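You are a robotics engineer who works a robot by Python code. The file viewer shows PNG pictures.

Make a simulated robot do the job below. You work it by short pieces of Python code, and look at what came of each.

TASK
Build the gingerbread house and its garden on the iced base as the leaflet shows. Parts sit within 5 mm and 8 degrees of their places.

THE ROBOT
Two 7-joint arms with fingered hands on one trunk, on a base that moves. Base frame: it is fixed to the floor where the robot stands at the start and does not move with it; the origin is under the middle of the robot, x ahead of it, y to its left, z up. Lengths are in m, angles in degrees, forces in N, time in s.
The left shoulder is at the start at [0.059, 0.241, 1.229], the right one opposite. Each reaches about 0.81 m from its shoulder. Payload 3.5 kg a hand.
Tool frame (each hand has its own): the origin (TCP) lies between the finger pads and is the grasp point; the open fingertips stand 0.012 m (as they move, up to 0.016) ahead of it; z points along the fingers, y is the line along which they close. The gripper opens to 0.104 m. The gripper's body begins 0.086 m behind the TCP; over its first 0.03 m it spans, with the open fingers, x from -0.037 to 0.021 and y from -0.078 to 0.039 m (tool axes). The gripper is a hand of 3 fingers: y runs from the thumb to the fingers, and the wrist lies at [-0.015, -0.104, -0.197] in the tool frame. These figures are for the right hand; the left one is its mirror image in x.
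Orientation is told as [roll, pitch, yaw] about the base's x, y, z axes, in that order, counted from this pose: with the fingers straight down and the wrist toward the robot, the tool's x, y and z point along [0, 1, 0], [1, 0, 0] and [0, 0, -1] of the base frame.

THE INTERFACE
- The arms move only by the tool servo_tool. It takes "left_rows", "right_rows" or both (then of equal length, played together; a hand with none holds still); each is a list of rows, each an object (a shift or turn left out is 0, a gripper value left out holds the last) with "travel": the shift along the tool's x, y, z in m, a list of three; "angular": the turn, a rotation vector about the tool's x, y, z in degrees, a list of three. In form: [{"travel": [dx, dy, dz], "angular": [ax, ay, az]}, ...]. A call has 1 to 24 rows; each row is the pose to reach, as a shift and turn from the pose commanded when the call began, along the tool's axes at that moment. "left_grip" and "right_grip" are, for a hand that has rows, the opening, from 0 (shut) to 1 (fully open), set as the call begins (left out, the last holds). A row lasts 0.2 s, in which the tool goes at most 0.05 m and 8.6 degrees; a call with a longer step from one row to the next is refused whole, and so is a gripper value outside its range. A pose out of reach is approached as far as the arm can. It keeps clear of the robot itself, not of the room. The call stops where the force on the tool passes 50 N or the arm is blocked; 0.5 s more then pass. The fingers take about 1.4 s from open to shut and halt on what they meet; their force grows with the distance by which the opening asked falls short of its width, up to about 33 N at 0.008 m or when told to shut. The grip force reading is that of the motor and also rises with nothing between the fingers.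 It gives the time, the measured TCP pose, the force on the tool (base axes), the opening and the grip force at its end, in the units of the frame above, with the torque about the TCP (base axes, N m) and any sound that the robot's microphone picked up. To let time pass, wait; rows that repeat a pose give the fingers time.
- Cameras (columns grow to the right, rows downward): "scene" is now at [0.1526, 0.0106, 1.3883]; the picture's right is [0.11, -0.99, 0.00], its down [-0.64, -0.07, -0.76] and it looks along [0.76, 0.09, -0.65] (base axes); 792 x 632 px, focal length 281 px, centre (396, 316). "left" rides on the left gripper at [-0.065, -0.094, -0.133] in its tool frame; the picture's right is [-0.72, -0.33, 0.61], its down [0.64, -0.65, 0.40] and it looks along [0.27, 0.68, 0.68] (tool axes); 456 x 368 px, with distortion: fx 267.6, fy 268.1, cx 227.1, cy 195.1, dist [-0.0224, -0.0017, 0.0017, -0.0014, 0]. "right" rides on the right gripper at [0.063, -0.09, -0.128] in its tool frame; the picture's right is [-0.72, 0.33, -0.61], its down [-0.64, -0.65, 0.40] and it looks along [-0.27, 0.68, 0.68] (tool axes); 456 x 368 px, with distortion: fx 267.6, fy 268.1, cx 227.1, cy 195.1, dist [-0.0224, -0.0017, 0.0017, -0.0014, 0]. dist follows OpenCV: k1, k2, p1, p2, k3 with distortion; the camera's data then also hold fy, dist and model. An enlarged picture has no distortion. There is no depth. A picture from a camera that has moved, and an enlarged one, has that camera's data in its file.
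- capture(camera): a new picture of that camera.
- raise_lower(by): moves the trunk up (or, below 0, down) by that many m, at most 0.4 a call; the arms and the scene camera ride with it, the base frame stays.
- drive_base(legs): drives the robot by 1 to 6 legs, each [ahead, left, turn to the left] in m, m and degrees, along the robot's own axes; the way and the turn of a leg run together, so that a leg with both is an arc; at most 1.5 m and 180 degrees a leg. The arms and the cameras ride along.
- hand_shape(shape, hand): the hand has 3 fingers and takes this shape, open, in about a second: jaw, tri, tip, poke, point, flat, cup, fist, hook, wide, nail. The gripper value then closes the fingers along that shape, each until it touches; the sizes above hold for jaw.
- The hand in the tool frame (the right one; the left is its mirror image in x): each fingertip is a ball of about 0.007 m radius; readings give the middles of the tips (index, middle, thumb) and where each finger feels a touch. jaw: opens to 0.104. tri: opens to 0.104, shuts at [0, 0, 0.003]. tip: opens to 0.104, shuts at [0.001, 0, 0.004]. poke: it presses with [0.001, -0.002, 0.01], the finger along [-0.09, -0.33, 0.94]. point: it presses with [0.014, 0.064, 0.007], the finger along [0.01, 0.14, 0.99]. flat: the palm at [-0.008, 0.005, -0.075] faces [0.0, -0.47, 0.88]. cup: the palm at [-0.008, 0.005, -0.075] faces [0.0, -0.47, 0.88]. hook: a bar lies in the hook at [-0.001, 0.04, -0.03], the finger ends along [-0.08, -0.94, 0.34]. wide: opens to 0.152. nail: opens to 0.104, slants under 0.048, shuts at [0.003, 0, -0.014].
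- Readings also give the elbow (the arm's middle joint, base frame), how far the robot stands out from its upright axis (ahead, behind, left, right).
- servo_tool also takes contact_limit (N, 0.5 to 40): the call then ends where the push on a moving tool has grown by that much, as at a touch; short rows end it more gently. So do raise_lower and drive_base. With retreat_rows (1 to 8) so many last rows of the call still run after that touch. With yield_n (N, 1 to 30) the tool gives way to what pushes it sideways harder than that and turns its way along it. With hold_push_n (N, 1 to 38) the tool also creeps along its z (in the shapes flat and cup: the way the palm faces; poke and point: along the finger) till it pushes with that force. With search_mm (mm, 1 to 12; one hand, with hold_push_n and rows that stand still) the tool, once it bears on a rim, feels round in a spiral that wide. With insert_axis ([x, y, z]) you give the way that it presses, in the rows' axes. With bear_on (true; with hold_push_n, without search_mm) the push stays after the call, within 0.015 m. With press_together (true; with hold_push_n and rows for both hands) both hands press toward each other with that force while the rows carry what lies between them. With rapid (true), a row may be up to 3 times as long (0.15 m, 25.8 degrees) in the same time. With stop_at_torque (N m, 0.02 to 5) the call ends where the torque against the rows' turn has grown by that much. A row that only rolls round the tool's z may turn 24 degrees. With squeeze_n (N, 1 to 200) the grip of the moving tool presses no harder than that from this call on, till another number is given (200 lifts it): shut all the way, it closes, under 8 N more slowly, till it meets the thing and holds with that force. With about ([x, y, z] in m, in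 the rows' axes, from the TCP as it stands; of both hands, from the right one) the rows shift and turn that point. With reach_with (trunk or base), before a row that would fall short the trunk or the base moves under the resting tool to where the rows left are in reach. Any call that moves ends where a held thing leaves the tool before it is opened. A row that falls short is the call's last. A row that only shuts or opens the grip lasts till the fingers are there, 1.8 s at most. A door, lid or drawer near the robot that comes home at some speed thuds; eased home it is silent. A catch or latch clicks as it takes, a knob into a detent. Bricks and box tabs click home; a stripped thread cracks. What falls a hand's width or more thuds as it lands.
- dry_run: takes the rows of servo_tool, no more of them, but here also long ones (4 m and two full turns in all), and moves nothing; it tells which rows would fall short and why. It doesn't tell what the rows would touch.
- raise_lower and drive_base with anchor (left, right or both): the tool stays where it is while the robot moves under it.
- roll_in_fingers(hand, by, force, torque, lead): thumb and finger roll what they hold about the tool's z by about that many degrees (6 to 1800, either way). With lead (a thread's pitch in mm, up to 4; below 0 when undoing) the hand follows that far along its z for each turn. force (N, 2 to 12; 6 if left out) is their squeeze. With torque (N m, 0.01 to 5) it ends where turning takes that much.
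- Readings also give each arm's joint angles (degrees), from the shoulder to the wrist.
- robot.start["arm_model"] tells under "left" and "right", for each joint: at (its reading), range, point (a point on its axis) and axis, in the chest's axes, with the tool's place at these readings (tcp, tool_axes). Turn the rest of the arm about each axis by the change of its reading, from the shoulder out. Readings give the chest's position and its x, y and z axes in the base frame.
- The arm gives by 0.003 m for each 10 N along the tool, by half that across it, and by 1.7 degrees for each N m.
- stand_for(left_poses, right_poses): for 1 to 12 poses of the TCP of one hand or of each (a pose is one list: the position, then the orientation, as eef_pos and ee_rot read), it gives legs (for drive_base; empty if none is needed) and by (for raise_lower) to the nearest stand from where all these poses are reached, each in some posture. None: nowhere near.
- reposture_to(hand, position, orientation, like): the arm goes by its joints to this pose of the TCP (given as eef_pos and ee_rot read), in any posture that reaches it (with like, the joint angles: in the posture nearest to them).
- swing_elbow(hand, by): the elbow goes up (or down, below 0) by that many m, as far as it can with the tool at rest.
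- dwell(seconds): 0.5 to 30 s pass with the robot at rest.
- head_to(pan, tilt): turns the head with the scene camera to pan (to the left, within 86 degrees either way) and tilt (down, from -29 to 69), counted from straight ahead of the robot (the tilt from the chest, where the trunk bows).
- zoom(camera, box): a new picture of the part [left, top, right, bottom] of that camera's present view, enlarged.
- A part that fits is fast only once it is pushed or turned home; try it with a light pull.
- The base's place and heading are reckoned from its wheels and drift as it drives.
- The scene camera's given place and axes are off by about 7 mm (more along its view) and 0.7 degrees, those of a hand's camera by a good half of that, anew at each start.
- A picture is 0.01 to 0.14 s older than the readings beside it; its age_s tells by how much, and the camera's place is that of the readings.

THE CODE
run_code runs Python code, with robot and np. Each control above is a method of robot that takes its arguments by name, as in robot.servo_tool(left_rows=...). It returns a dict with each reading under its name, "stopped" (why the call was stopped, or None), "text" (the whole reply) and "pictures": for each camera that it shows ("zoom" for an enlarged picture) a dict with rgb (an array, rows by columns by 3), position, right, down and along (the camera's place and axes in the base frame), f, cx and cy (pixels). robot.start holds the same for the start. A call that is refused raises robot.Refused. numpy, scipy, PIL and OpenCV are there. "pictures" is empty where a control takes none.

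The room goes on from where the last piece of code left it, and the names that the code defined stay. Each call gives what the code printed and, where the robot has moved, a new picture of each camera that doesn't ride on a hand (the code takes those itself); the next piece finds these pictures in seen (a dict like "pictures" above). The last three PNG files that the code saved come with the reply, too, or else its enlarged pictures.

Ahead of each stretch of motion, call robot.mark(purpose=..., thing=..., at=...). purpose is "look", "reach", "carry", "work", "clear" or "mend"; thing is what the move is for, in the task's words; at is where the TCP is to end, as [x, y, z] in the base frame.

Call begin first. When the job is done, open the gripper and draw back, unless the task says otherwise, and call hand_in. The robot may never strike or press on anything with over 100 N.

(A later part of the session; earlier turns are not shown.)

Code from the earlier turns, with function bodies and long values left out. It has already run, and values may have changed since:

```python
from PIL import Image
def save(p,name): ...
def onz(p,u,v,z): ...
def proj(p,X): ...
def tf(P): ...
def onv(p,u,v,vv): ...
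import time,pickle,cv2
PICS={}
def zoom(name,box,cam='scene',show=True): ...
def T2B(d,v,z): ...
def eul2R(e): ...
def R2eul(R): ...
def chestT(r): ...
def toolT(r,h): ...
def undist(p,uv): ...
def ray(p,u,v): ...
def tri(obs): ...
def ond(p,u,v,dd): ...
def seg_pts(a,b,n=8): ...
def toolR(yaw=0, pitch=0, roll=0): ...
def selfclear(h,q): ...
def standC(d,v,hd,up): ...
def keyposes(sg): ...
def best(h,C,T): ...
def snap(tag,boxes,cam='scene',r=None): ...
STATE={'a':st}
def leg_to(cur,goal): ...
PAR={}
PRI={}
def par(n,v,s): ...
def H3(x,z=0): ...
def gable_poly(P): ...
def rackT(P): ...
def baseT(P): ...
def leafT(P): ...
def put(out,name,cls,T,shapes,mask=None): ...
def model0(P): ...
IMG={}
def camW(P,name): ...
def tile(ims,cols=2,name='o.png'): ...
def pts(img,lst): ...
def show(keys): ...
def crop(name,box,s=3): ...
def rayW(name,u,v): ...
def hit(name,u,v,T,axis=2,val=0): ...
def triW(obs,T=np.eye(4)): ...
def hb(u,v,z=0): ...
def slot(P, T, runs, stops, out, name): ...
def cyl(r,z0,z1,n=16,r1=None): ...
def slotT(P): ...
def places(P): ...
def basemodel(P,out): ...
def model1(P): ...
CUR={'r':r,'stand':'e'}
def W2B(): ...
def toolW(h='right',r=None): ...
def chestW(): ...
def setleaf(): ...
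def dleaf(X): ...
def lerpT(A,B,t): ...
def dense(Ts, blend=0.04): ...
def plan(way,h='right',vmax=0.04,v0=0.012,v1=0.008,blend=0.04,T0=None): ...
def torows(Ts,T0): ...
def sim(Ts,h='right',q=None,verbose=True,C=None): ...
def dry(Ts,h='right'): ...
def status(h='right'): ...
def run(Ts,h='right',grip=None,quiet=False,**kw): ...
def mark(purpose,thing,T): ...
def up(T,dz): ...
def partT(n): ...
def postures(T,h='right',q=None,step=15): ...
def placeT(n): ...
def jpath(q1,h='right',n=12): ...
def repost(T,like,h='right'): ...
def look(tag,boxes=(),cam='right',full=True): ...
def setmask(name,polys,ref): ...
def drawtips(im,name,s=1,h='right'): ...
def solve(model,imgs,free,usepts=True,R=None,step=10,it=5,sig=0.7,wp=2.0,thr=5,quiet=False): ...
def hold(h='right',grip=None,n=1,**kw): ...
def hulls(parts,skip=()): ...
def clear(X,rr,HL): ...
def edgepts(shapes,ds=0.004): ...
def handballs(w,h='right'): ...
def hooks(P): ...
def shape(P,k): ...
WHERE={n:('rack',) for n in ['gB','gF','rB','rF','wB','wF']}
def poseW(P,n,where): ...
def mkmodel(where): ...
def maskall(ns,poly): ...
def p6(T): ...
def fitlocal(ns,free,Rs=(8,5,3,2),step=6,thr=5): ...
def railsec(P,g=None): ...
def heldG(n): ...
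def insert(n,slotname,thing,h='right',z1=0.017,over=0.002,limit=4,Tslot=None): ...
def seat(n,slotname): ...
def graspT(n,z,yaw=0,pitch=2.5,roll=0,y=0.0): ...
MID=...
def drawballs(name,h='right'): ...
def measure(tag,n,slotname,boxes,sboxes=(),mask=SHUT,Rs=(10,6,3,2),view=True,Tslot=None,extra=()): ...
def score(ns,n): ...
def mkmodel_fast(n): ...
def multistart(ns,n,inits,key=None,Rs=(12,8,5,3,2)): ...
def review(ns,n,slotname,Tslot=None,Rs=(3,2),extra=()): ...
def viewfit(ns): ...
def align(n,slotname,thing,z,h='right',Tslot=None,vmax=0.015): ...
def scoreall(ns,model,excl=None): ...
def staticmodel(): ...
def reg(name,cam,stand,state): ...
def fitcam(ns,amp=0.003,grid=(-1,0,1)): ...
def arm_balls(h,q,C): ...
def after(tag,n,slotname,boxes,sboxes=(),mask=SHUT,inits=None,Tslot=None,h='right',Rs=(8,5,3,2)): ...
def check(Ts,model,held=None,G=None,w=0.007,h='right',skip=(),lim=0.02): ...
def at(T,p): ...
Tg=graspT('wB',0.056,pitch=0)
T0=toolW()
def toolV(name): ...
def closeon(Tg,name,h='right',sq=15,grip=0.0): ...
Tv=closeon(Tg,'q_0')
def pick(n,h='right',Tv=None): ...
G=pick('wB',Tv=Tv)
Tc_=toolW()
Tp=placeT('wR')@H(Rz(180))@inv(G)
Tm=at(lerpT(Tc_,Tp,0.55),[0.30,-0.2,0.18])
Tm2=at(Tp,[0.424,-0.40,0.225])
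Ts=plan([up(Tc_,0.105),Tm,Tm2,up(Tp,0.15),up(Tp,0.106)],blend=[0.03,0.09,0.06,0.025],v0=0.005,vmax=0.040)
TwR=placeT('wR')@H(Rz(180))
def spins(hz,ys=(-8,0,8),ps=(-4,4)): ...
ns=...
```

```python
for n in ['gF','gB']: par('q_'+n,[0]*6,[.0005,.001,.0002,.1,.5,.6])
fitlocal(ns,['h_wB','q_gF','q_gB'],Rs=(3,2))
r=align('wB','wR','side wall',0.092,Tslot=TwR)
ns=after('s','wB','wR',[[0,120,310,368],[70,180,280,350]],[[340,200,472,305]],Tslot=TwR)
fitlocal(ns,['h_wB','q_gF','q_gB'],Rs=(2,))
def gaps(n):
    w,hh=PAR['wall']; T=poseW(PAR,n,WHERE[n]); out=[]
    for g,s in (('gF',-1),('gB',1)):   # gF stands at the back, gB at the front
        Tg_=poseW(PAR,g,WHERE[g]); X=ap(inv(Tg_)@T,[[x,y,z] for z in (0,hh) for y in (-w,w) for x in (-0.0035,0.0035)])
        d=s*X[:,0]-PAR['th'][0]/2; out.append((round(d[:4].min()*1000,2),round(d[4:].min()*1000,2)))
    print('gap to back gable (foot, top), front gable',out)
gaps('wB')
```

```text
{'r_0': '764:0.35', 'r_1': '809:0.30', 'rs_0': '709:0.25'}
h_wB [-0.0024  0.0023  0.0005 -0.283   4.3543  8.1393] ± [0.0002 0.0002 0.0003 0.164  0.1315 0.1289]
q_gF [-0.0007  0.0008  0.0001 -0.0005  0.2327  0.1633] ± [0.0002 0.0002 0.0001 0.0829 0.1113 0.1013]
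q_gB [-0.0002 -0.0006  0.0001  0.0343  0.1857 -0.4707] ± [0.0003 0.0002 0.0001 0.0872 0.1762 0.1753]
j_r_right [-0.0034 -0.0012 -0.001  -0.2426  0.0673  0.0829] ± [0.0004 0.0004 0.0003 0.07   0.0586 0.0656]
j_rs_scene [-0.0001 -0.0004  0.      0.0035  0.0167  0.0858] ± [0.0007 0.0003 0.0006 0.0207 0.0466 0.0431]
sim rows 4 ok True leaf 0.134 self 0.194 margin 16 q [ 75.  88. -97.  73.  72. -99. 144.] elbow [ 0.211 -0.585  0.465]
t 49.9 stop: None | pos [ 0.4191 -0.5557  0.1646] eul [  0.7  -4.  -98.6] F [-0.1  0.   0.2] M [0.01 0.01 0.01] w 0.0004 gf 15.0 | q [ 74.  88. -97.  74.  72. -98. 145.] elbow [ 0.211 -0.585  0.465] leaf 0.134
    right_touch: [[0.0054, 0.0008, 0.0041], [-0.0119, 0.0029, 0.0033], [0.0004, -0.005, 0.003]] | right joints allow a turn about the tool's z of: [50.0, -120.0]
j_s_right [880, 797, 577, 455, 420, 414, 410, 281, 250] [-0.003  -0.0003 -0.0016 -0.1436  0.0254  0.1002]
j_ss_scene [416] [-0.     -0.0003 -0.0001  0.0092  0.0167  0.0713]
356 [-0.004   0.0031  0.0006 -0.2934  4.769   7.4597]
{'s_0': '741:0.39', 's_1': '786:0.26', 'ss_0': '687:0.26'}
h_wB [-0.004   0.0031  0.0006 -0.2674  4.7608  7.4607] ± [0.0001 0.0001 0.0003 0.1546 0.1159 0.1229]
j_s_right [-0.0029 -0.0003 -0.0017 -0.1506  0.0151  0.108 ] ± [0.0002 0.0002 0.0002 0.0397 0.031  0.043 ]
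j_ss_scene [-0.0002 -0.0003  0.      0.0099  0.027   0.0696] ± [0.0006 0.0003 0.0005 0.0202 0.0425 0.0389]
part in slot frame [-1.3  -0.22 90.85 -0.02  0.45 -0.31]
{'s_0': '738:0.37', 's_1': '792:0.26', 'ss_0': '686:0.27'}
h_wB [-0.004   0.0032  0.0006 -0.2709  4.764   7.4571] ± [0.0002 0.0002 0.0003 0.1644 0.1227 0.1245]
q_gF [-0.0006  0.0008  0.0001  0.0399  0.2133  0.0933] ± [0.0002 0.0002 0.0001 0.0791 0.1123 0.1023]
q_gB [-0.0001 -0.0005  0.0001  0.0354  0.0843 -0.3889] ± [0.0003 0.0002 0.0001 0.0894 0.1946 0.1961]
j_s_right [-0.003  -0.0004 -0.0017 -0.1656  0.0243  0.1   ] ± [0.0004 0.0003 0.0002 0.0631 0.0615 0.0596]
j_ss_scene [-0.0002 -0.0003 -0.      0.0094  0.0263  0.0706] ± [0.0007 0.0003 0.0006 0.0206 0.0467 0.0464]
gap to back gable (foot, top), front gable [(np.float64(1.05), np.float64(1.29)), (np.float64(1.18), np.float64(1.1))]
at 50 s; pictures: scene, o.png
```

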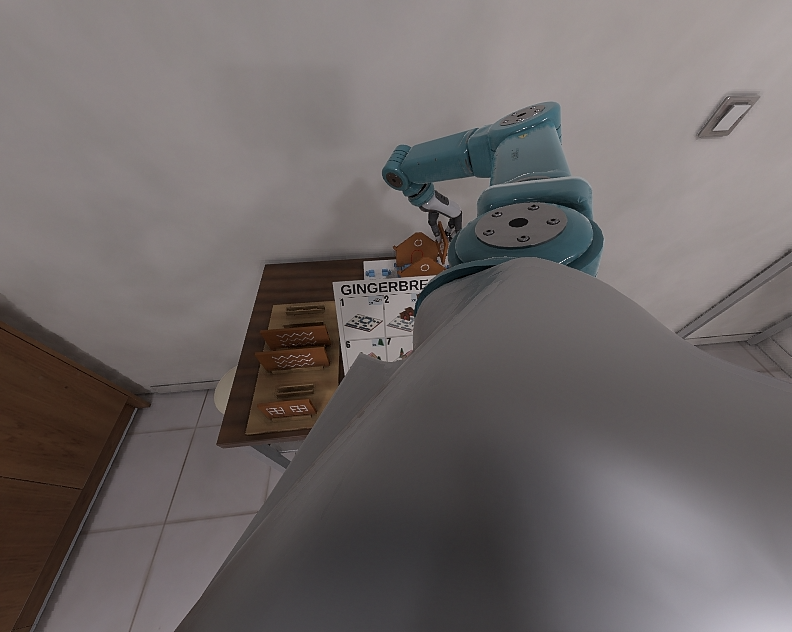

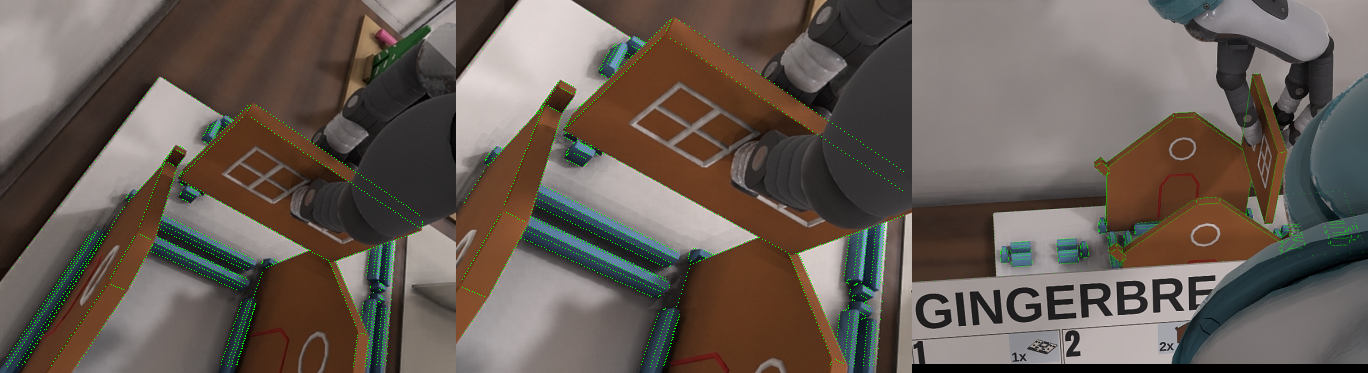

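```python
r=insert('wB','wR','side wall',z1=0.088,limit=4,Tslot=TwR@H(None,[0,-0.0002,0]))
ns=after('t','wB','wR',[[0,120,310,368],[70,180,280,350]],[[340,200,472,305]],Tslot=TwR); gaps('wB')
```

```text
sim rows 19 ok True leaf 0.102 self 0.186 margin 17 q [  64.   77. -103.   60.   78.  -83.  146.] elbow [ 0.222 -0.543  0.429]
t 54.0 stop: stopped in row 18 (right hand): the force on the tool changed by as much as was asked; the commanded pose now lies on the row's line, as far along as the tool got | pos [ 0.4177 -0.5556  0.0837] eul [  0.9  -4.5 -98.6] F [1.1 0.4 1.8] M [-0.01 -0.05 -0.02] w 0.0001 gf 15.2 | q [  67.   78. -106.   62.   78.  -84.  147.] elbow [ 0.222 -0.547  0.439] leaf 0.111
    right_touch: [[0.004, 0.0005, 0.004], [-0.0113, 0.0018, 0.0042], [0.0005, -0.0055, 0.005]] | right joints allow a turn about the tool's z of: [30.0, -200.0] | stopped in row 18 (right hand): the force on the tool changed by as much as was asked; the commanded pose now lies on the row's line, as far along as the tool got
by arm: part in slot frame [-0.86 -1.18  9.94  0.12 -0.07 -0.3 ]
j_t_right [244, 184, 178, 159, 154, 149, 107, 95, 71] [-0.0022  0.0016 -0.0031  0.0416 -0.1331  0.1704]
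j_ts_scene [300] [-0.0001 -0.0004  0.      0.0045  0.0184  0.0859]
86 [ 0.0001  0.0028 -0.0039 -1.7013  0.8825  1.1183]
{'t_0': '307:0.37', 't_1': '243:0.43', 'ts_0': '455:0.38'}
h_wB [-0.0004  0.0028 -0.0028 -4.5451  1.1218  0.0889] ± [0.0003 0.0005 0.0006 0.5497 0.2644 0.4315]
j_t_right [-0.0027  0.0014 -0.003   0.0468 -0.0187  0.0862] ± [0.0002 0.0003 0.0002 0.0807 0.0626 0.0682]
j_ts_scene [-0.0001 -0.0004  0.0002  0.0048  0.0183  0.0922] ± [0.0007 0.0003 0.0007 0.0212 0.0453 0.0434]
part in slot frame [ 2.9  -2.23  6.8  -4.08 -3.39 -7.85]
gap to back gable (foot, top), front gable [(np.float64(2.96), np.float64(-2.04)), (np.float64(-0.63), np.float64(4.49))]
at 54 s; pictures: scene, o.png
```

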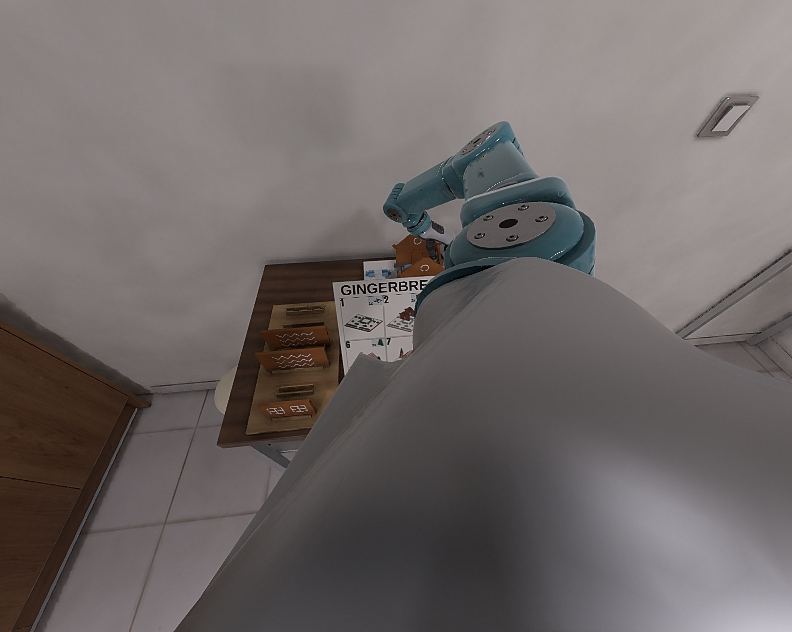

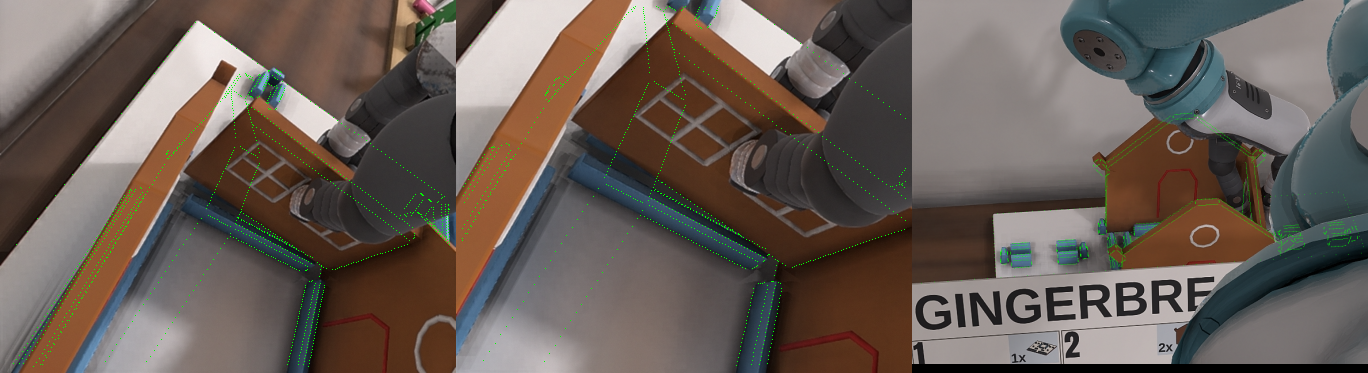

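```python
h_prev=np.array([-0.004,0.0032,0.0006,-0.27,4.76,7.46]); PAR['h_wB']=h_prev.copy()
PRI['q_gF'][1][:]=[.001,.001,.001,.5,6,1.5]
PAR['j_t_right']=np.array([-0.003,-0.0004,-0.0017,-0.1656,0.0243,0.1])
q0=PAR['q_gF'].copy()
multistart(ns,'gF',[q0+[0,0,0,0,p,0] for p in (2,4,6,8)],key='q_gF')
multistart(ns,'wB',[h_prev,h_prev+[0,0,0,0,0,-4],h_prev+[0,0.002,0,-2,0,0],h_prev+[0,-0.002,0,2,0,0]])
fitcam(ns)
multistart(ns,'gF',[q0+[0,0,0,0,p,0] for p in (2,4,6,8)],key='q_gF')
multistart(ns,'wB',[h_prev,h_prev+[0,0,0,0,0,-4],h_prev+[0,0.002,0,-2,0,0],h_prev+[0,-0.002,0,2,0,0]])
review(ns,'wB','wR',TwR,extra=['q_gF','q_gB']); gaps('wB')
tile([PICS['ts_0']['rgb']],1,'o2.png')
```

```text
255 [-0.0009  0.0006  0.0009  0.54    7.6975  0.0589]
254 [-0.0009  0.0006  0.0009  0.5288  7.6974  0.059 ]
117 [-0.0028  0.001   0.0034 -0.5565  5.4194 -0.9011]
242 [-0.0019  0.0054  0.0028 -0.3597  4.4458  1.8171]
172 [ 0.0029  0.003  -0.0071 -1.416   1.6203  1.2174]
172 [ 0.0029  0.003  -0.0071 -1.4425  1.6201  1.1995]
j_t_right [479, 407, 298, 238, 223, 222, 182, 147, 116] [-0.0026 -0.0005 -0.0028 -0.3799 -0.0642  0.0515]
j_ts_scene [326] [-0.0002 -0.0003 -0.0003  0.0074  0.0266  0.0965]
261 [-0.001   0.0008  0.0008  0.4522  7.736  -0.0067]
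261 [-0.001   0.0008  0.0008  0.4516  7.734  -0.0073]
108 [-0.0024  0.001   0.0034 -0.3865  5.2126 -0.6985]
273 [-0.0024  0.0039  0.0019 -0.3974  5.1499  1.776 ]
157 [ 0.0023  0.0027 -0.0083 -1.3936  2.385   1.277 ]
141 [ 0.0002  0.0031 -0.0036 -2.0934  1.1294  0.8671]
{'t_0': '604:0.41', 't_1': '566:0.45', 'ts_0': '542:0.30'}
h_wB [-0.0023  0.0036  0.0013 -0.5617  5.0311  1.7212] ± [0.0002 0.0002 0.0003 0.2024 0.1471 0.151 ]
q_gF [-0.0009  0.0009  0.0004  0.2811  7.7453 -0.0079] ± [0.0003 0.0002 0.0002 0.1331 0.1857 0.0933]
q_gB [ 0.     -0.0007  0.      0.0203  0.2466 -0.1412] ± [0.0004 0.0002 0.0002 0.0941 0.2508 0.264 ]
j_t_right [-0.0035  0.0005 -0.0032 -0.1279  0.1591  0.0643] ± [0.0005 0.0003 0.0002 0.074  0.1017 0.087 ]
j_ts_scene [ 0.0001 -0.0003 -0.0003  0.004   0.0125  0.0726] ± [0.0008 0.0003 0.0006 0.0211 0.0496 0.0495]
part in slot frame [ 0.85 -1.12 10.75  0.09  0.23 -6.04]
gap to back gable (foot, top), front gable [(np.float64(2.57), np.float64(12.13)), (np.float64(-0.09), np.float64(-0.51))]
at 54 s; pictures: o.png, o2.png
```

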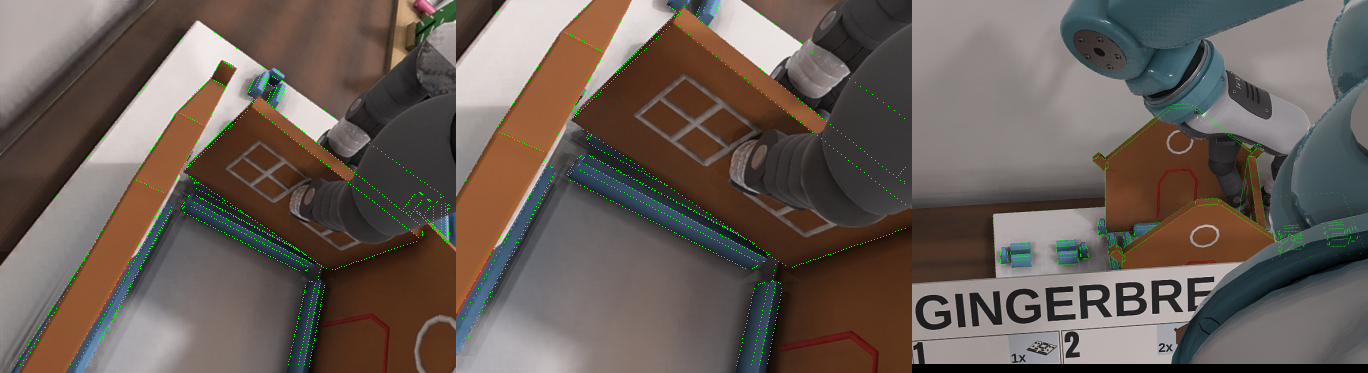

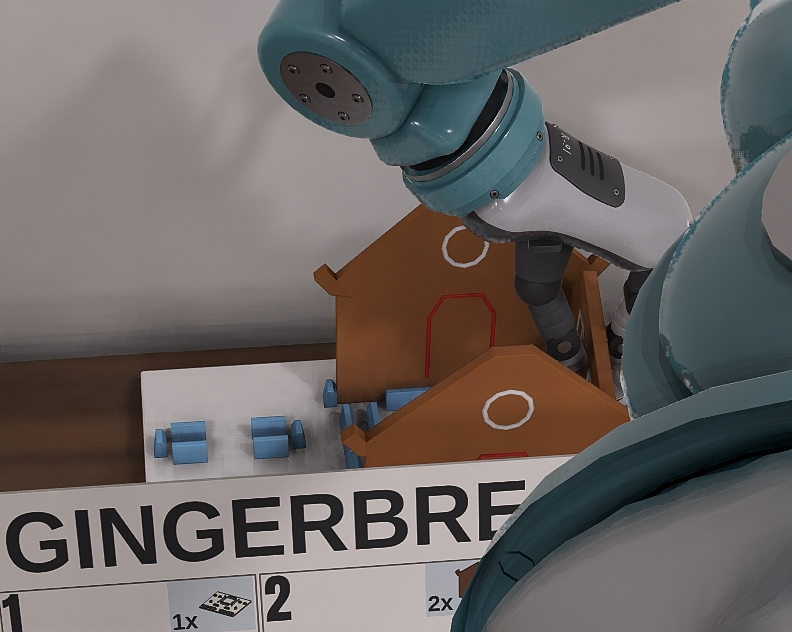

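```python
PRI['q_gF']=(PAR['q_gF'].copy(),np.array([.0005,.001,.0003,.2,2,.6]))
r=align('wB','wR','side wall',0.0135,Tslot=TwR@H(None,[0,0.0003,0]))
ns=after('u','wB','wR',[[0,120,310,368],[70,180,280,350]],[[340,200,472,305]],inits=[np.zeros(6),[0,0,0,0,0,3],[0,0,0,0,0,6]],Tslot=TwR); gaps('wB')
```

```text
sim rows 3 ok True leaf 0.112 self 0.188 margin 25 q [  68.   80. -107.   67.   74.  -83.  145.] elbow [ 0.22  -0.555  0.443]
t 55.1 stop: None | pos [ 0.4197 -0.5553  0.0858] eul [  1.1  -4.6 -92.2] F [ 0.8 -0.2 -0.1] M [-0.02  0.02 -0.01] w 0.0001 gf 15.3 | q [  68.   80. -106.   67.   74.  -83.  145.] elbow [ 0.22  -0.557  0.444] leaf 0.115
    right_touch: [[0.0062, -0.0006, 0.0036], [-0.0137, 0.003, 0.0039], [-0.0002, -0.0073, 0.0042]] | right joints allow a turn about the tool's z of: [40.0, -190.0]
j_u_right [601, 391, 339, 338, 318, 263, 245, 212, 126] [-0.004   0.0007 -0.0014 -0.1176  0.1518  0.0941]
j_us_scene [348] [ 0.0001 -0.0003 -0.0005  0.0071  0.0201  0.0701]
80 [-0.0004  0.0045  0.0018  0.1257  1.8223  7.1356]
75 [-0.0006  0.0046  0.0021  0.2207  2.1581  7.2434]
69 [-0.0007  0.0041  0.0014  0.3457  2.6035  5.3972]
{'u_0': '616:0.39', 'u_1': '515:0.46', 'us_0': '530:0.33'}
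h_wB [-0.0004  0.0045  0.0015  0.1247  1.8816  7.1397] ± [0.0003 0.0002 0.0006 0.2449 0.2723 0.2498]
j_u_right [-0.004   0.0007 -0.0014 -0.1164  0.1518  0.1057] ± [0.0001 0.0001 0.0002 0.0316 0.0338 0.044 ]
j_us_scene [ 0.0001 -0.0003 -0.0005  0.0058  0.0186  0.0814] ± [0.0007 0.0003 0.0006 0.0206 0.0445 0.0391]
part in slot frame [ 2.25  1.83 13.25  0.69 -3.06  5.8 ]
gap to back gable (foot, top), front gable [(np.float64(0.06), np.float64(10.5)), (np.float64(2.86), np.float64(1.52))]
at 55 s; pictures: scene, o.png
```

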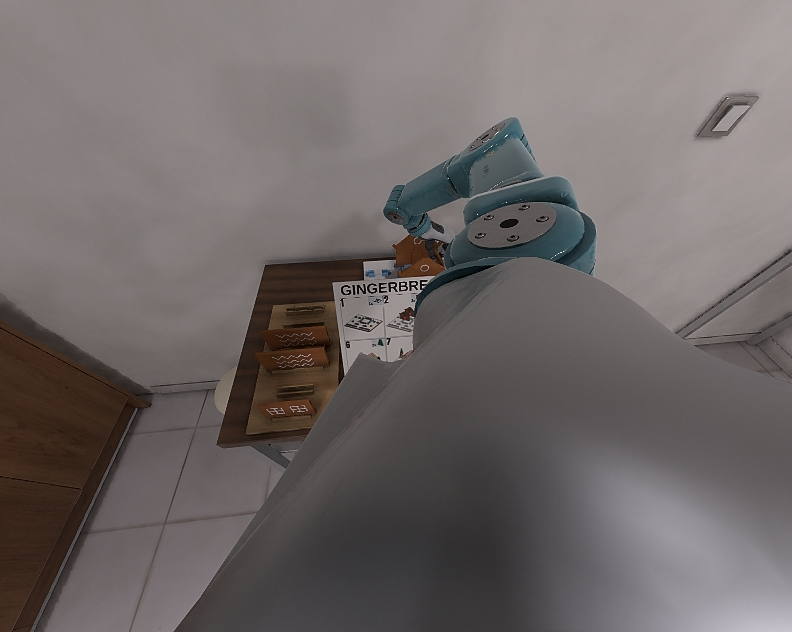

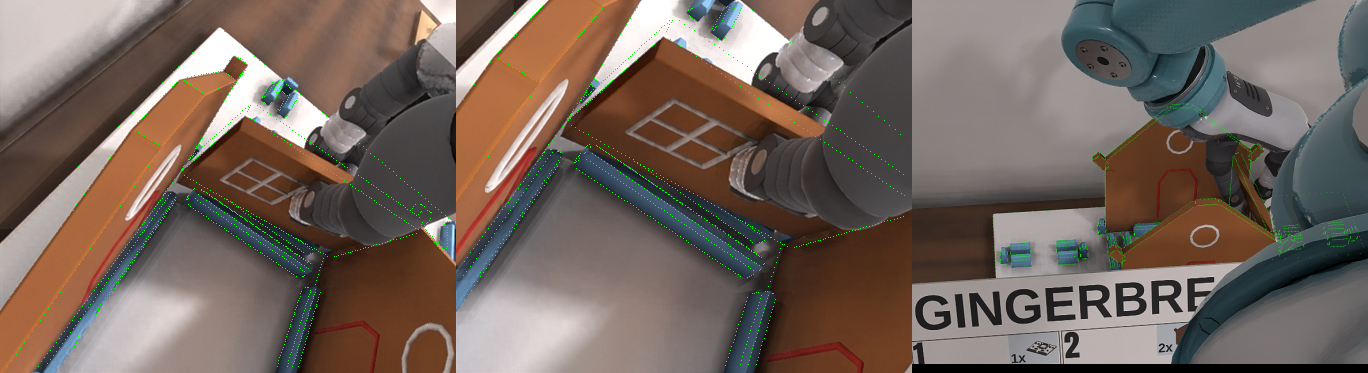

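```python
print(CUR['r']['right_fingertips'])
PRI['h_wB']=(np.array([-0.002,0.003,0.001,0,0,5.]),np.array([.01,.005,.005,5,12,10]))
multistart(ns,'wB',[np.array([-0.056*np.radians(p)+0.001,0.0036,0.0013,-0.5,p,y]) for y in (4,9,14,19) for p in (-16,-10,-4,2)],Rs=(14,8,5,3,2))
review(ns,'wB','wR',TwR); gaps('wB')
tile([PICS['us_0']['rgb']],1,'o2.png')
```

```text
[[0.0069, 0.0042, 0.0044], [-0.0119, 0.0081, 0.0041], [-0.0011, -0.0116, 0.003]]
255 [-0.0001  0.0037  0.0002 -0.1724  0.4494 12.4116]
255 [ 0.      0.0036 -0.     -0.1415  0.4934 12.4164]
255 [-0.0001  0.0036  0.0002 -0.1718  0.4532 12.4098]
{'u_0': '662:0.35', 'u_1': '601:0.38', 'us_0': '548:0.30'}
h_wB [-0.0003  0.0036  0.0007 -0.2902  0.3534 12.3671] ± [0.0004 0.0002 0.0008 0.1876 0.176  0.1632]
j_u_right [-0.004   0.0007 -0.0014 -0.1172  0.1476  0.0948] ± [0.0001 0.0001 0.0002 0.0313 0.0335 0.0435]
j_us_scene [ 0.0001 -0.0003 -0.0003  0.0059  0.0165  0.0821] ± [0.0007 0.0003 0.0006 0.0206 0.0446 0.0389]
part in slot frame [ 2.4   0.95 12.48  0.03 -4.61 11.  ]
gap to back gable (foot, top), front gable [(np.float64(1.08), np.float64(11.05)), (np.float64(2.34), np.float64(1.45))]
at 55 s; pictures: o.png, o2.png
```

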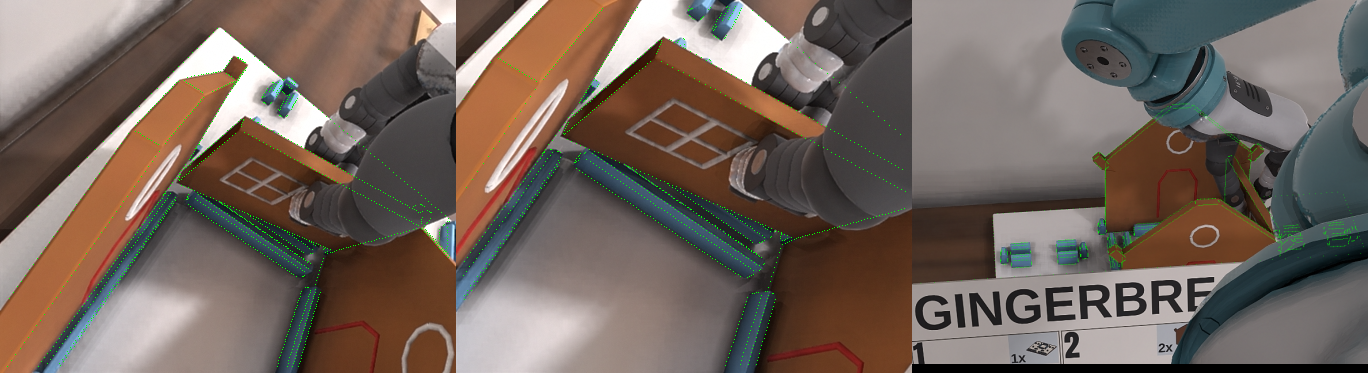

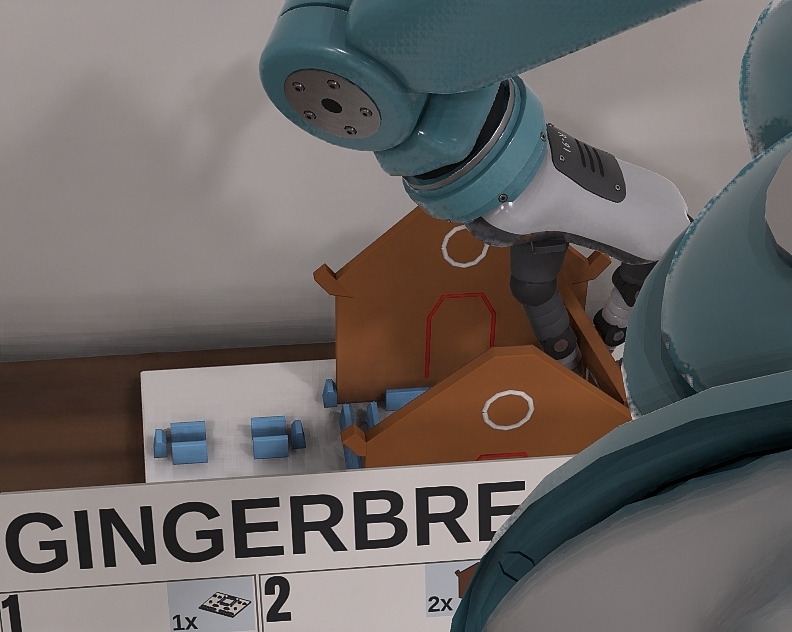

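```python
r=align('wB','wR','side wall',0.0135,Tslot=TwR@H(None,[0,0.0003,0]),vmax=0.012)
print(r['right_fingertips'])
PRI['h_wB'][1][:]=[.008,.005,.004,4,8,10]
ns=after('v','wB','wR',[[0,120,310,368],[70,180,280,350]],[[340,200,472,305]],inits=[np.zeros(6)]+spins(0.056,ys=(-8,-3,4),ps=(-4,4)),Tslot=TwR,Rs=(12,8,5,3,2)); gaps('wB')
```

```text
sim rows 7 ok True leaf 0.115 self 0.189 margin 25 q [  67.   80. -105.   61.   83.  -83.  147.] elbow [ 0.22  -0.555  0.443]
t 56.9 stop: None | pos [ 0.4208 -0.5583  0.0877] eul [   0.4   -0.2 -103.1] F [ 0.5 -0.9 -1.1] M [-0.   -0.01 -0.02] w 0.0001 gf 15.0 | q [  67.   80. -104.   61.   83.  -83.  146.] elbow [ 0.22  -0.556  0.443] leaf 0.115
    right_touch: [[0.003, 0.0007, 0.0046], [-0.0118, 0.0016, 0.003], [-0.0009, -0.0072, 0.0028]] | right joints allow a turn about the tool's z of: [30.0, -200.0]
[[0.0028, 0.0059, 0.0038], [-0.0119, 0.0068, 0.0044], [-0.0003, -0.0106, 0.0028]]
j_v_right [675, 487, 362, 304, 215, 215, 177, 176, 92] [-0.0029 -0.0005 -0.0021 -0.1805  0.1481  0.0383]
j_vs_scene [261] [ 0.0001 -0.0004 -0.0002 -0.0016  0.0031  0.1049]
256 [-0.0025 -0.0022  0.0011 -3.1786  3.9141  1.951 ]
256 [-0.0025 -0.0022  0.0011 -3.1777  3.914   1.9509]
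256 [-0.0025 -0.0022  0.0011 -3.1764  3.9163  1.9524]
{'v_0': '659:0.36', 'v_1': '589:0.29', 'vs_0': '457:0.34'}
h_wB [-0.0025 -0.0022  0.0011 -3.212   3.9327  1.944 ] ± [0.0002 0.0002 0.0003 0.2162 0.1327 0.1536]
j_v_right [-0.0029 -0.0005 -0.0021 -0.1792  0.1433  0.0427] ± [0.0001 0.0001 0.0001 0.0283 0.026  0.0423]
j_vs_scene [ 0.     -0.0003 -0.0004 -0.001   0.0061  0.1179] ± [0.0008 0.0003 0.0006 0.0211 0.0491 0.043 ]
part in slot frame [ -1.92  -3.39  14.7   -2.67   3.75 -10.34]
gap to back gable (foot, top), front gable [(np.float64(5.35), np.float64(11.96)), (np.float64(-2.08), np.float64(0.45))]
at 57 s; pictures: scene, o.png
```

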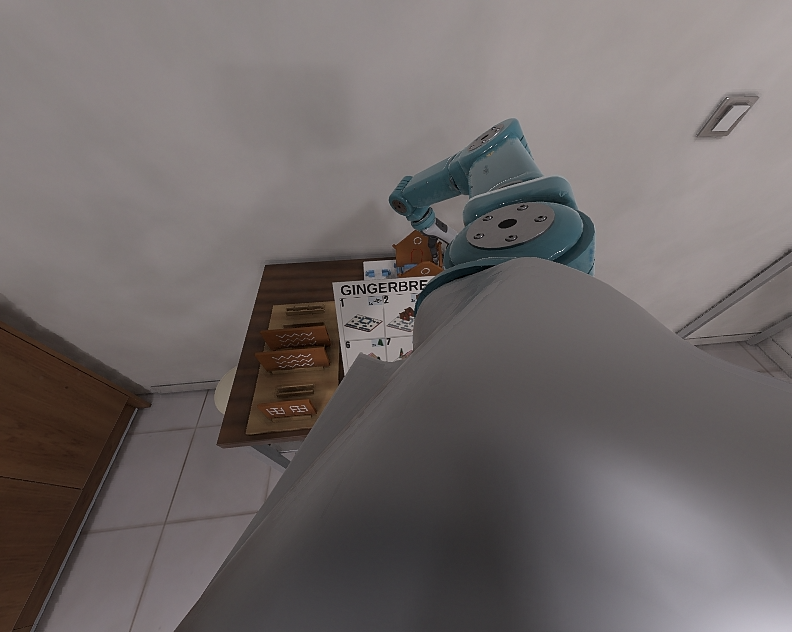

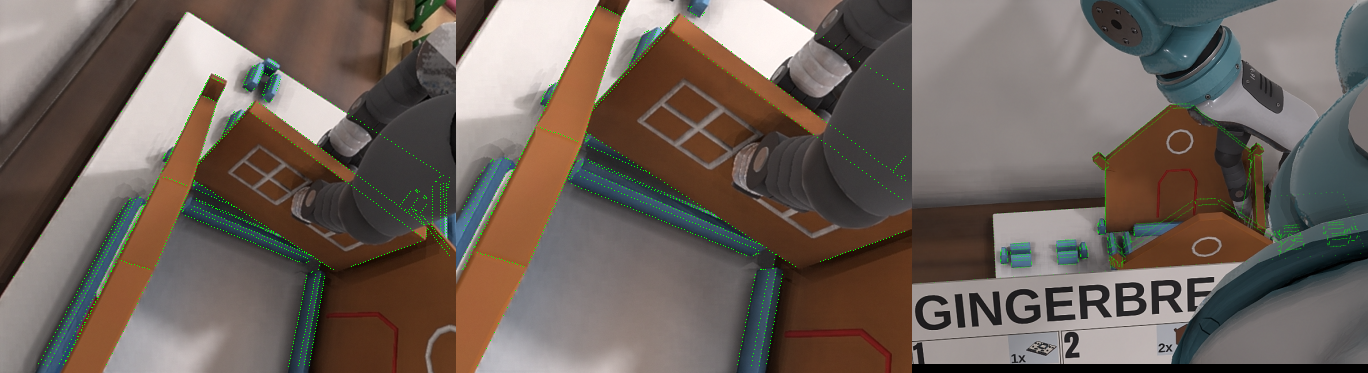

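```python
PRI['q_gB']=(PAR['q_gB'].copy(),np.array([.001,.001,.001,.5,8,1.5]))
multistart(ns,'gB',[PAR['q_gB']+[0,0,0,0,p,0] for p in (-4,-7.7)],key='q_gB'); PRI['q_gB']=(PAR['q_gB'].copy(),np.array([.0005,.001,.0003,.2,2,.6]))
n='wB'; Gh=inv(toolW())@poseW(PAR,n,WHERE[n]); Tp=TwR@H(Rz(-2),[0,0,0.0145])@inv(Gh)
Ts=plan([Tp],vmax=0.012,v0=0.006,v1=0.005); mark('mend','side wall',Tp)
r=run(Ts+[Tp],squeeze_n=6); print(r['right_fingertips'])
WHERE[n]=('hand',toolW()@Gh@inv(H6(PAR['h_'+n]))); PRI['h_'+n]=(PAR['h_'+n].copy(),PRI['h_'+n][1])
ns=after('w','wB','wR',[[0,120,310,368],[70,180,280,350]],[[340,200,472,305]],inits=[np.zeros(6)]+spins(0.056,ys=(-4,4,10),ps=(-4,3)),Tslot=TwR,Rs=(12,8,5,3,2)); gaps('wB')
```

```text
112 [ 0.0003 -0.0006  0.0003  0.0978 -7.4438 -0.1175]
53 [ 0.0009 -0.0009  0.001   0.1884 -4.4453 -1.1726]
t 58.2 stop: None | pos [ 0.422  -0.5552  0.0878] eul [  3.3  -3.6 -95.3] F [-1.  -0.4 -0.5] M [-0.03 -0.02  0.  ] w 0.0006 gf 5.8 | q [  67.   81. -105.   68.   74.  -82.  149.] elbow [ 0.219 -0.561  0.445] leaf 0.115
    right_touch: [[0.0057, 0.0006, 0.0034], [-0.0117, 0.0024, 0.0041], [-0.0001, -0.0063, 0.0041]] | right joints allow a turn about the tool's z of: [40.0, -200.0]
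[[0.0066, 0.0046, 0.0041], [-0.0113, 0.0081, 0.0048], [-0.0012, -0.0119, 0.0028]]
j_w_right [630, 628, 436, 371, 314, 308, 284, 222, 192] [-0.0032  0.0001 -0.0016 -0.2121  0.1299  0.1007]
j_ws_scene [360] [ 0.0003 -0.0003 -0.0004  0.0079  0.0027  0.0984]
280 [-0.0006 -0.0006  0.0002 -3.0944  1.8299  4.855 ]
280 [-0.0006 -0.0006  0.0002 -3.093   1.8315  4.8588]
280 [-0.0006 -0.0006  0.0002 -3.0935  1.8323  4.858 ]
{'w_0': '658:0.41', 'w_1': '641:0.41', 'ws_0': '582:0.34'}
h_wB [-0.0008 -0.0005  0.0004 -3.0217  1.8935  4.9268] ± [0.0002 0.0002 0.0003 0.181  0.1274 0.1536]
j_w_right [-0.0031 -0.     -0.0017 -0.2619  0.0871  0.0861] ± [0.0001 0.0001 0.0002 0.0318 0.033  0.0425]
j_ws_scene [ 0.0002 -0.0003 -0.0001  0.0104  0.0028  0.1055] ± [0.0007 0.0003 0.0006 0.0201 0.0451 0.0383]
part in slot frame [ 0.73  1.25 13.96 -0.17 -2.1   0.47]
gap to back gable (foot, top), front gable [(np.float64(0.71), np.float64(9.93)), (np.float64(3.81), np.float64(13.07))]
at 58 s; pictures: scene, o.png
```

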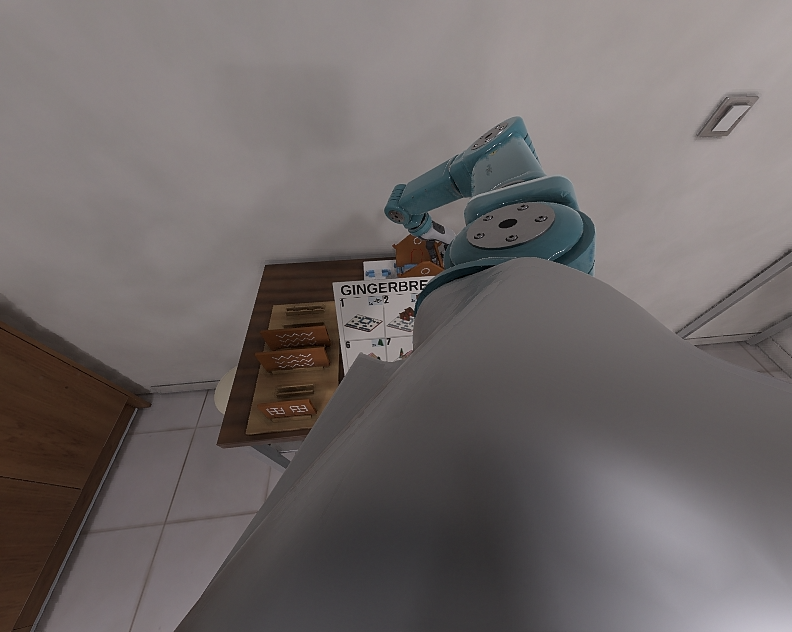

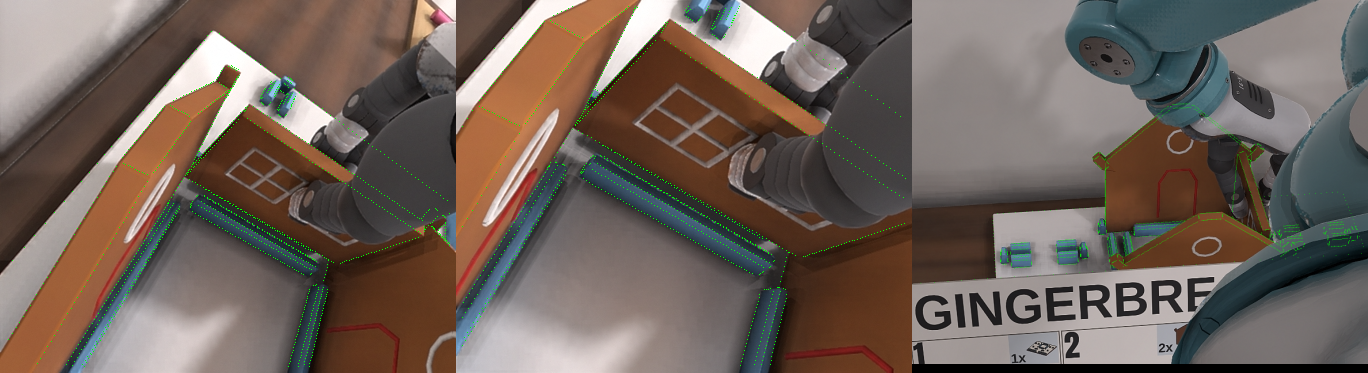

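```python
r=insert('wB','wR','side wall',z1=0.012,limit=4,Tslot=TwR); print(r['right_fingertips'])
PRI['h_wB']=(PAR['h_wB'].copy(),PRI['h_wB'][1])
ns=after('x','wB','wR',[[0,120,310,368],[70,180,280,350]],[[340,200,472,305]],inits=[np.zeros(6)]+spins(0.056,ys=(-4,4),ps=(-3,3)),Tslot=TwR,Rs=(12,8,5,3,2)); gaps('wB')
```

```text
sim rows 5 ok True leaf 0.110 self 0.189 margin 23 q [  65.   80. -105.   66.   76.  -78.  149.] elbow [ 0.219 -0.558  0.441]
t 59.8 stop: None | pos [ 0.4203 -0.5573  0.0731] eul [  3.3  -1.5 -95.9] F [0.2 0.8 2.4] M [ 0.01  0.03 -0.02] w 0.0005 gf 5.9 | q [  65.   81. -105.   67.   76.  -78.  149.] elbow [ 0.218 -0.56   0.442] leaf 0.111
    right_touch: [[0.0063, -0.0005, 0.0038], [-0.0124, 0.0023, 0.0049], [0.0001, -0.0061, 0.0037]] | right joints allow a turn about the tool's z of: [40.0, -180.0]
by arm: part in slot frame [ 0.8  -0.23 -0.72 -0.02 -0.   -0.13]
[[0.0066, 0.0046, 0.0041], [-0.0109, 0.0063, 0.004], [-0.0012, -0.0119, 0.0028]]
j_x_right [444, 438, 410, 324, 304, 250, 250, 237, 187] [-0.0009  0.0017 -0.0032  0.0449 -0.0179  0.1301]
j_xs_scene [343] [ 0.0003 -0.0002 -0.0004  0.0044  0.0046  0.0943]
183 [ 0.0056 -0.0007  0.0011 -3.7116 -3.4881  4.8646]
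183 [ 0.0056 -0.0007  0.0011 -3.7143 -3.486   4.8544]
183 [ 0.0056 -0.0007  0.0011 -3.7131 -3.4887  4.8647]
{'x_0': '607:0.47', 'x_1': '579:0.54', 'xs_0': '551:0.37'}
h_wB [ 0.0052 -0.0007  0.0019 -3.8491 -3.409   5.0844] ± [0.0003 0.0002 0.0005 0.2291 0.1533 0.1911]
j_x_right [-0.0008  0.0016 -0.0034  0.0385 -0.0541  0.116 ] ± [0.0001 0.0001 0.0002 0.0284 0.0353 0.0454]
j_xs_scene [ 0.0003 -0.0002 -0.0004  0.0068  0.0044  0.1054] ± [0.0007 0.0003 0.0006 0.0205 0.0454 0.0408]
part in slot frame [ 6.69 -1.02  1.01 -1.08 -5.26 -0.12]
gap to back gable (foot, top), front gable [(np.float64(1.07), np.float64(9.15)), (np.float64(0.01), np.float64(10.34))]
at 60 s; pictures: scene, o.png
```

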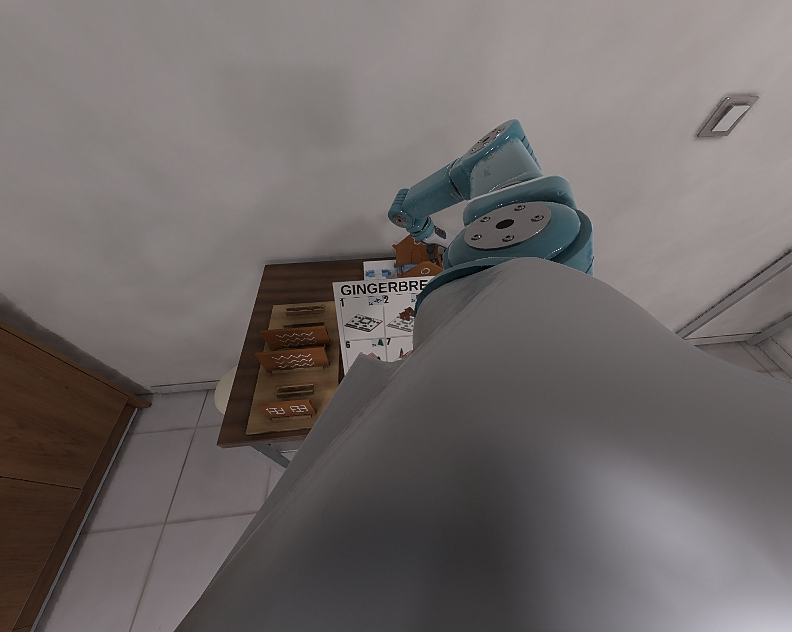

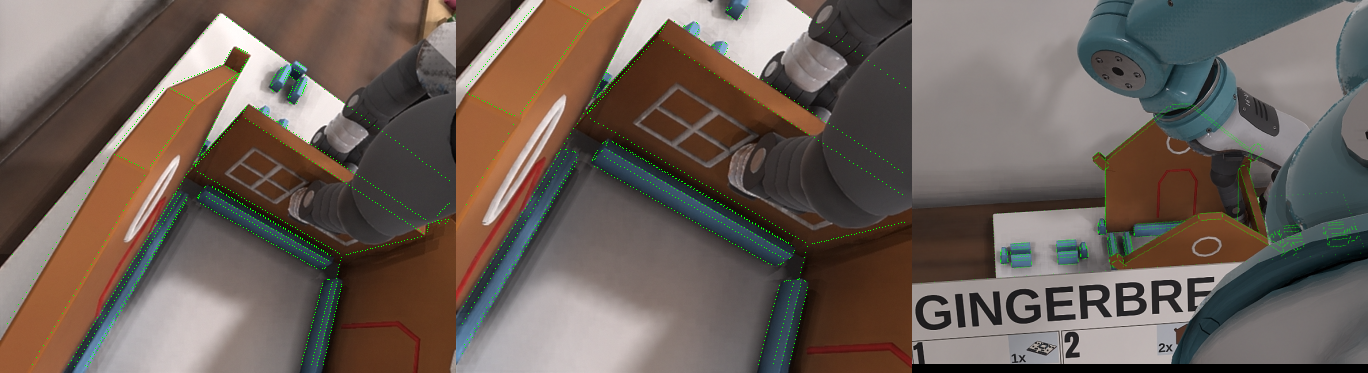

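```python
good=[n for n in IMG if IMG[n]['state'] in ['a','b','d','e','f','fs','i','is','k','m','n','o','p','q','r','rs','s','t','u','v','w','l'] and IMG[n]['cam']!='left']
def calmodel(P):
    out=[q for q in model0(P) if q[0] in('rack','base','leaf','rB','rF','wF')]; basemodel(P,out); return out
js=sorted({'j_'+IMG[n]['state']+'_'+IMG[n]['cam'] for n in good})
for j in js: PRI[j][1][:]=[.0007]*3+[.1]*3
t0=time.time()
solve(calmodel,good,['cam_right','cam_scene','zt','rack','base','leaf','basedim','st_a','st_d']+js,R=1.5,step=10,it=6,usepts=False,quiet=True); print(time.time()-t0)
show(['cam_right','cam_scene','zt','rack','base','basedim'])
for j in js: print(j,(PAR[j][:3]*1000).round(1),PAR[j][3:].round(2),end='; ')
setleaf()
```

```text
3.208784341812134
cam_right [ 0.0006  0.0008 -0.014  -0.2206  0.5202  0.0809] ± [0.0004 0.0003 0.0005 0.0525 0.0465 0.049 ]
cam_scene [ 0.002   0.0051 -0.0178  0.2768  0.4875 -0.1331] ± [0.0007 0.0005 0.0006 0.0412 0.0592 0.0596]
zt [0.0136] ± [0.0005]
rack [ 0.1794 -0.156  -1.1304] ± [0.0004 0.0003 0.0586]
base [ 0.3704 -0.4983 -1.1583] ± [0.0003 0.0003 0.0589]
basedim [0.1401 0.17   0.0061] ± [0.0001 0.0001 0.0002]
j_a_right [ 1.1 -1.1  0.9] [ 0.04  0.11 -0.06]; j_a_scene [-0.4  0.1 -0.3] [-0.02  0.03 -0.04]; j_b_right [ 0.2 -0.2  0.1] [ 0.03  0.02 -0.04]; j_b_scene [-0.3 -0.2 -0.4] [-0.02  0.02 -0.03]; j_d_right [0.1 0.5 0.4] [-0.02  0.02 -0.07]; j_d_scene [-0.3  0.5  0. ] [-0.   -0.01 -0.03]; j_e_right [-0.4 -0.4 -0.3] [ 0.04 -0.07  0.06]; j_e_scene [ 0.6 -0.1  0.4] [ 0.01 -0.03  0.04]; j_f_right [ 0.5  0.1 -0.2] [ 0.19  0.02 -0.15]; j_fs_scene [ 0.3 -0.1  0.2] [ 0.02 -0.    0.01]; j_i_right [ 0.5 -0.8 -0. ] [ 0.06  0.02 -0.04]; j_is_scene [ 0.  -0.  -0.1] [0.02 0.01 0.02]; j_k_right [-0.1  0.7  0.5] [-0.   -0.03 -0.02]; j_l_right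 [ 0.5 -0.4  0.2] [0.03 0.06 0.01]; j_m_right [-0.3 -0.1  0.2] [-0.02 -0.02  0.08]; j_n_right [-0.1  0.8 -0.7] [-0.08 -0.05 -0.02]; j_o_right [ 0.4  0.9 -0.1] [-0.05 -0.02  0.05]; j_p_right [-0.4  1.4  0.1] [-0.12 -0.07  0.01]; j_q_right [-0.5 -0.3 -0.6] [ 0.01 -0.07  0.02]; j_r_right [-0.4 -0.5  0.3] [0.   0.01 0.04]; j_rs_scene [ 0.1 -0.1 -0.1] [0.01 0.01 0.02]; j_s_right [-0.2 -0.3  0.1] [0.01 0.01 0.03]; j_t_right [-0.2  0.  -1. ] [-0.06  0.02  0.  ]; j_u_right [-0.7  0.1  0.2] [-0.06 -0.    0.04]; j_v_right [ 0.2 -0.4 -0.4] [0.03 0.05 0.02]; j_w_right [-0.2  0.  -0.2] [-0.04  0.04  0.04];
at 60 s; pictures: none, as the robot has not moved
```

```python
def fitcam(ns,amp=0.0015,grid=(-1,0,1)):
    sm=staticmodel()
    for j in sorted({'j_'+IMG[n]['state']+'_'+IMG[n]['cam'] for n in ns}):
        sub=[n for n in ns if 'j_'+IMG[n]['state']+'_'+IMG[n]['cam']==j]; res=[]
        PRI[j][1][:]=[.001]*3+[.15]*3
        for x in ([(a*amp,b*amp) for a in grid for b in grid] if 'scene' not in j else [(0,0)]):
            PAR[j]=np.r_[x,0,0,0,0.]
            for R in (3,2): solve(sm,sub[:1],[j],R=R,step=8,it=3,quiet=True,usepts=False)
            res.append((scoreall(sub,sm),PAR[j].copy()))
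        res.sort(key=lambda x:-x[0]); PAR[j]=res[0][1]
        for R in (3,2): solve(sm,sub,[j],R=R,step=8,it=3,quiet=True,usepts=False)
        print(j,[int(s) for s,x in res[:4]],(PAR[j][:3]*1000).round(1),PAR[j][3:].round(2))
def fitlocal(ns,free,Rs=(3,2),step=6,thr=5):
    js=sorted({'j_'+IMG[n]['state']+'_'+IMG[n]['cam'] for n in ns}); m=mkmodel(WHERE)
    for R in Rs: solve(m,ns,list(free)+js,R=R,step=step,it=4,thr=thr,quiet=R!=Rs[-1])
    for k in free: print(k,(PAR[k][:3]*1000).round(1),PAR[k][3:].round(1),end='; ')
    print()
def multistart(ns,n,inits,key=None,Rs=(12,8,5,3,2)):
    key=key or 'h_'+n; res=[]; m=mkmodel_fast(n)
    for x in inits:
        PAR[key]=np.array(x,float)
        for R in Rs: solve(m,ns,[key],R=R,step=6,it=4,thr=10,quiet=True,usepts=False)
        res.append((score(ns,n),PAR[key].copy()))
    res.sort(key=lambda x:-x[0]); print('starts',[int(s) for s,x in res[:5]])
    PAR[key]=res[0][1]
fitcam(ns); h0=PRI['h_wB'][0]
multistart(ns,'wB',[h0]+[h0+x for x in spins(0.056,ys=(-3,3),ps=(-3,3))])
review(ns,'wB','wR',TwR,extra=['q_gF','q_gB'])
```

```text
j_x_right [606, 555, 533, 459] [ 1.   0.6 -1.3] [-0.02  0.14 -0.09]
j_xs_scene [345] [ 0.3 -0.  -0.5] [ 0.01 -0.01  0.07]
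starts [187, 186, 175, 174, 172]
{'x_0': '637:0.45', 'x_1': '604:0.55', 'xs_0': '545:0.34'}
h_wB [ 5.3 -2.2  3.7] [-4.1 -3.5  5.1]; q_gF [-0.8  1.   0.3] [ 0.3  7.8 -0. ]; q_gB [ 0.4 -0.5  0.3] [ 0.1 -7.4 -0.1]; 
part in slot frame [ 6.66 -2.61  2.66 -1.36 -5.31 -0.14]
at 60 s; pictures: o.png
```

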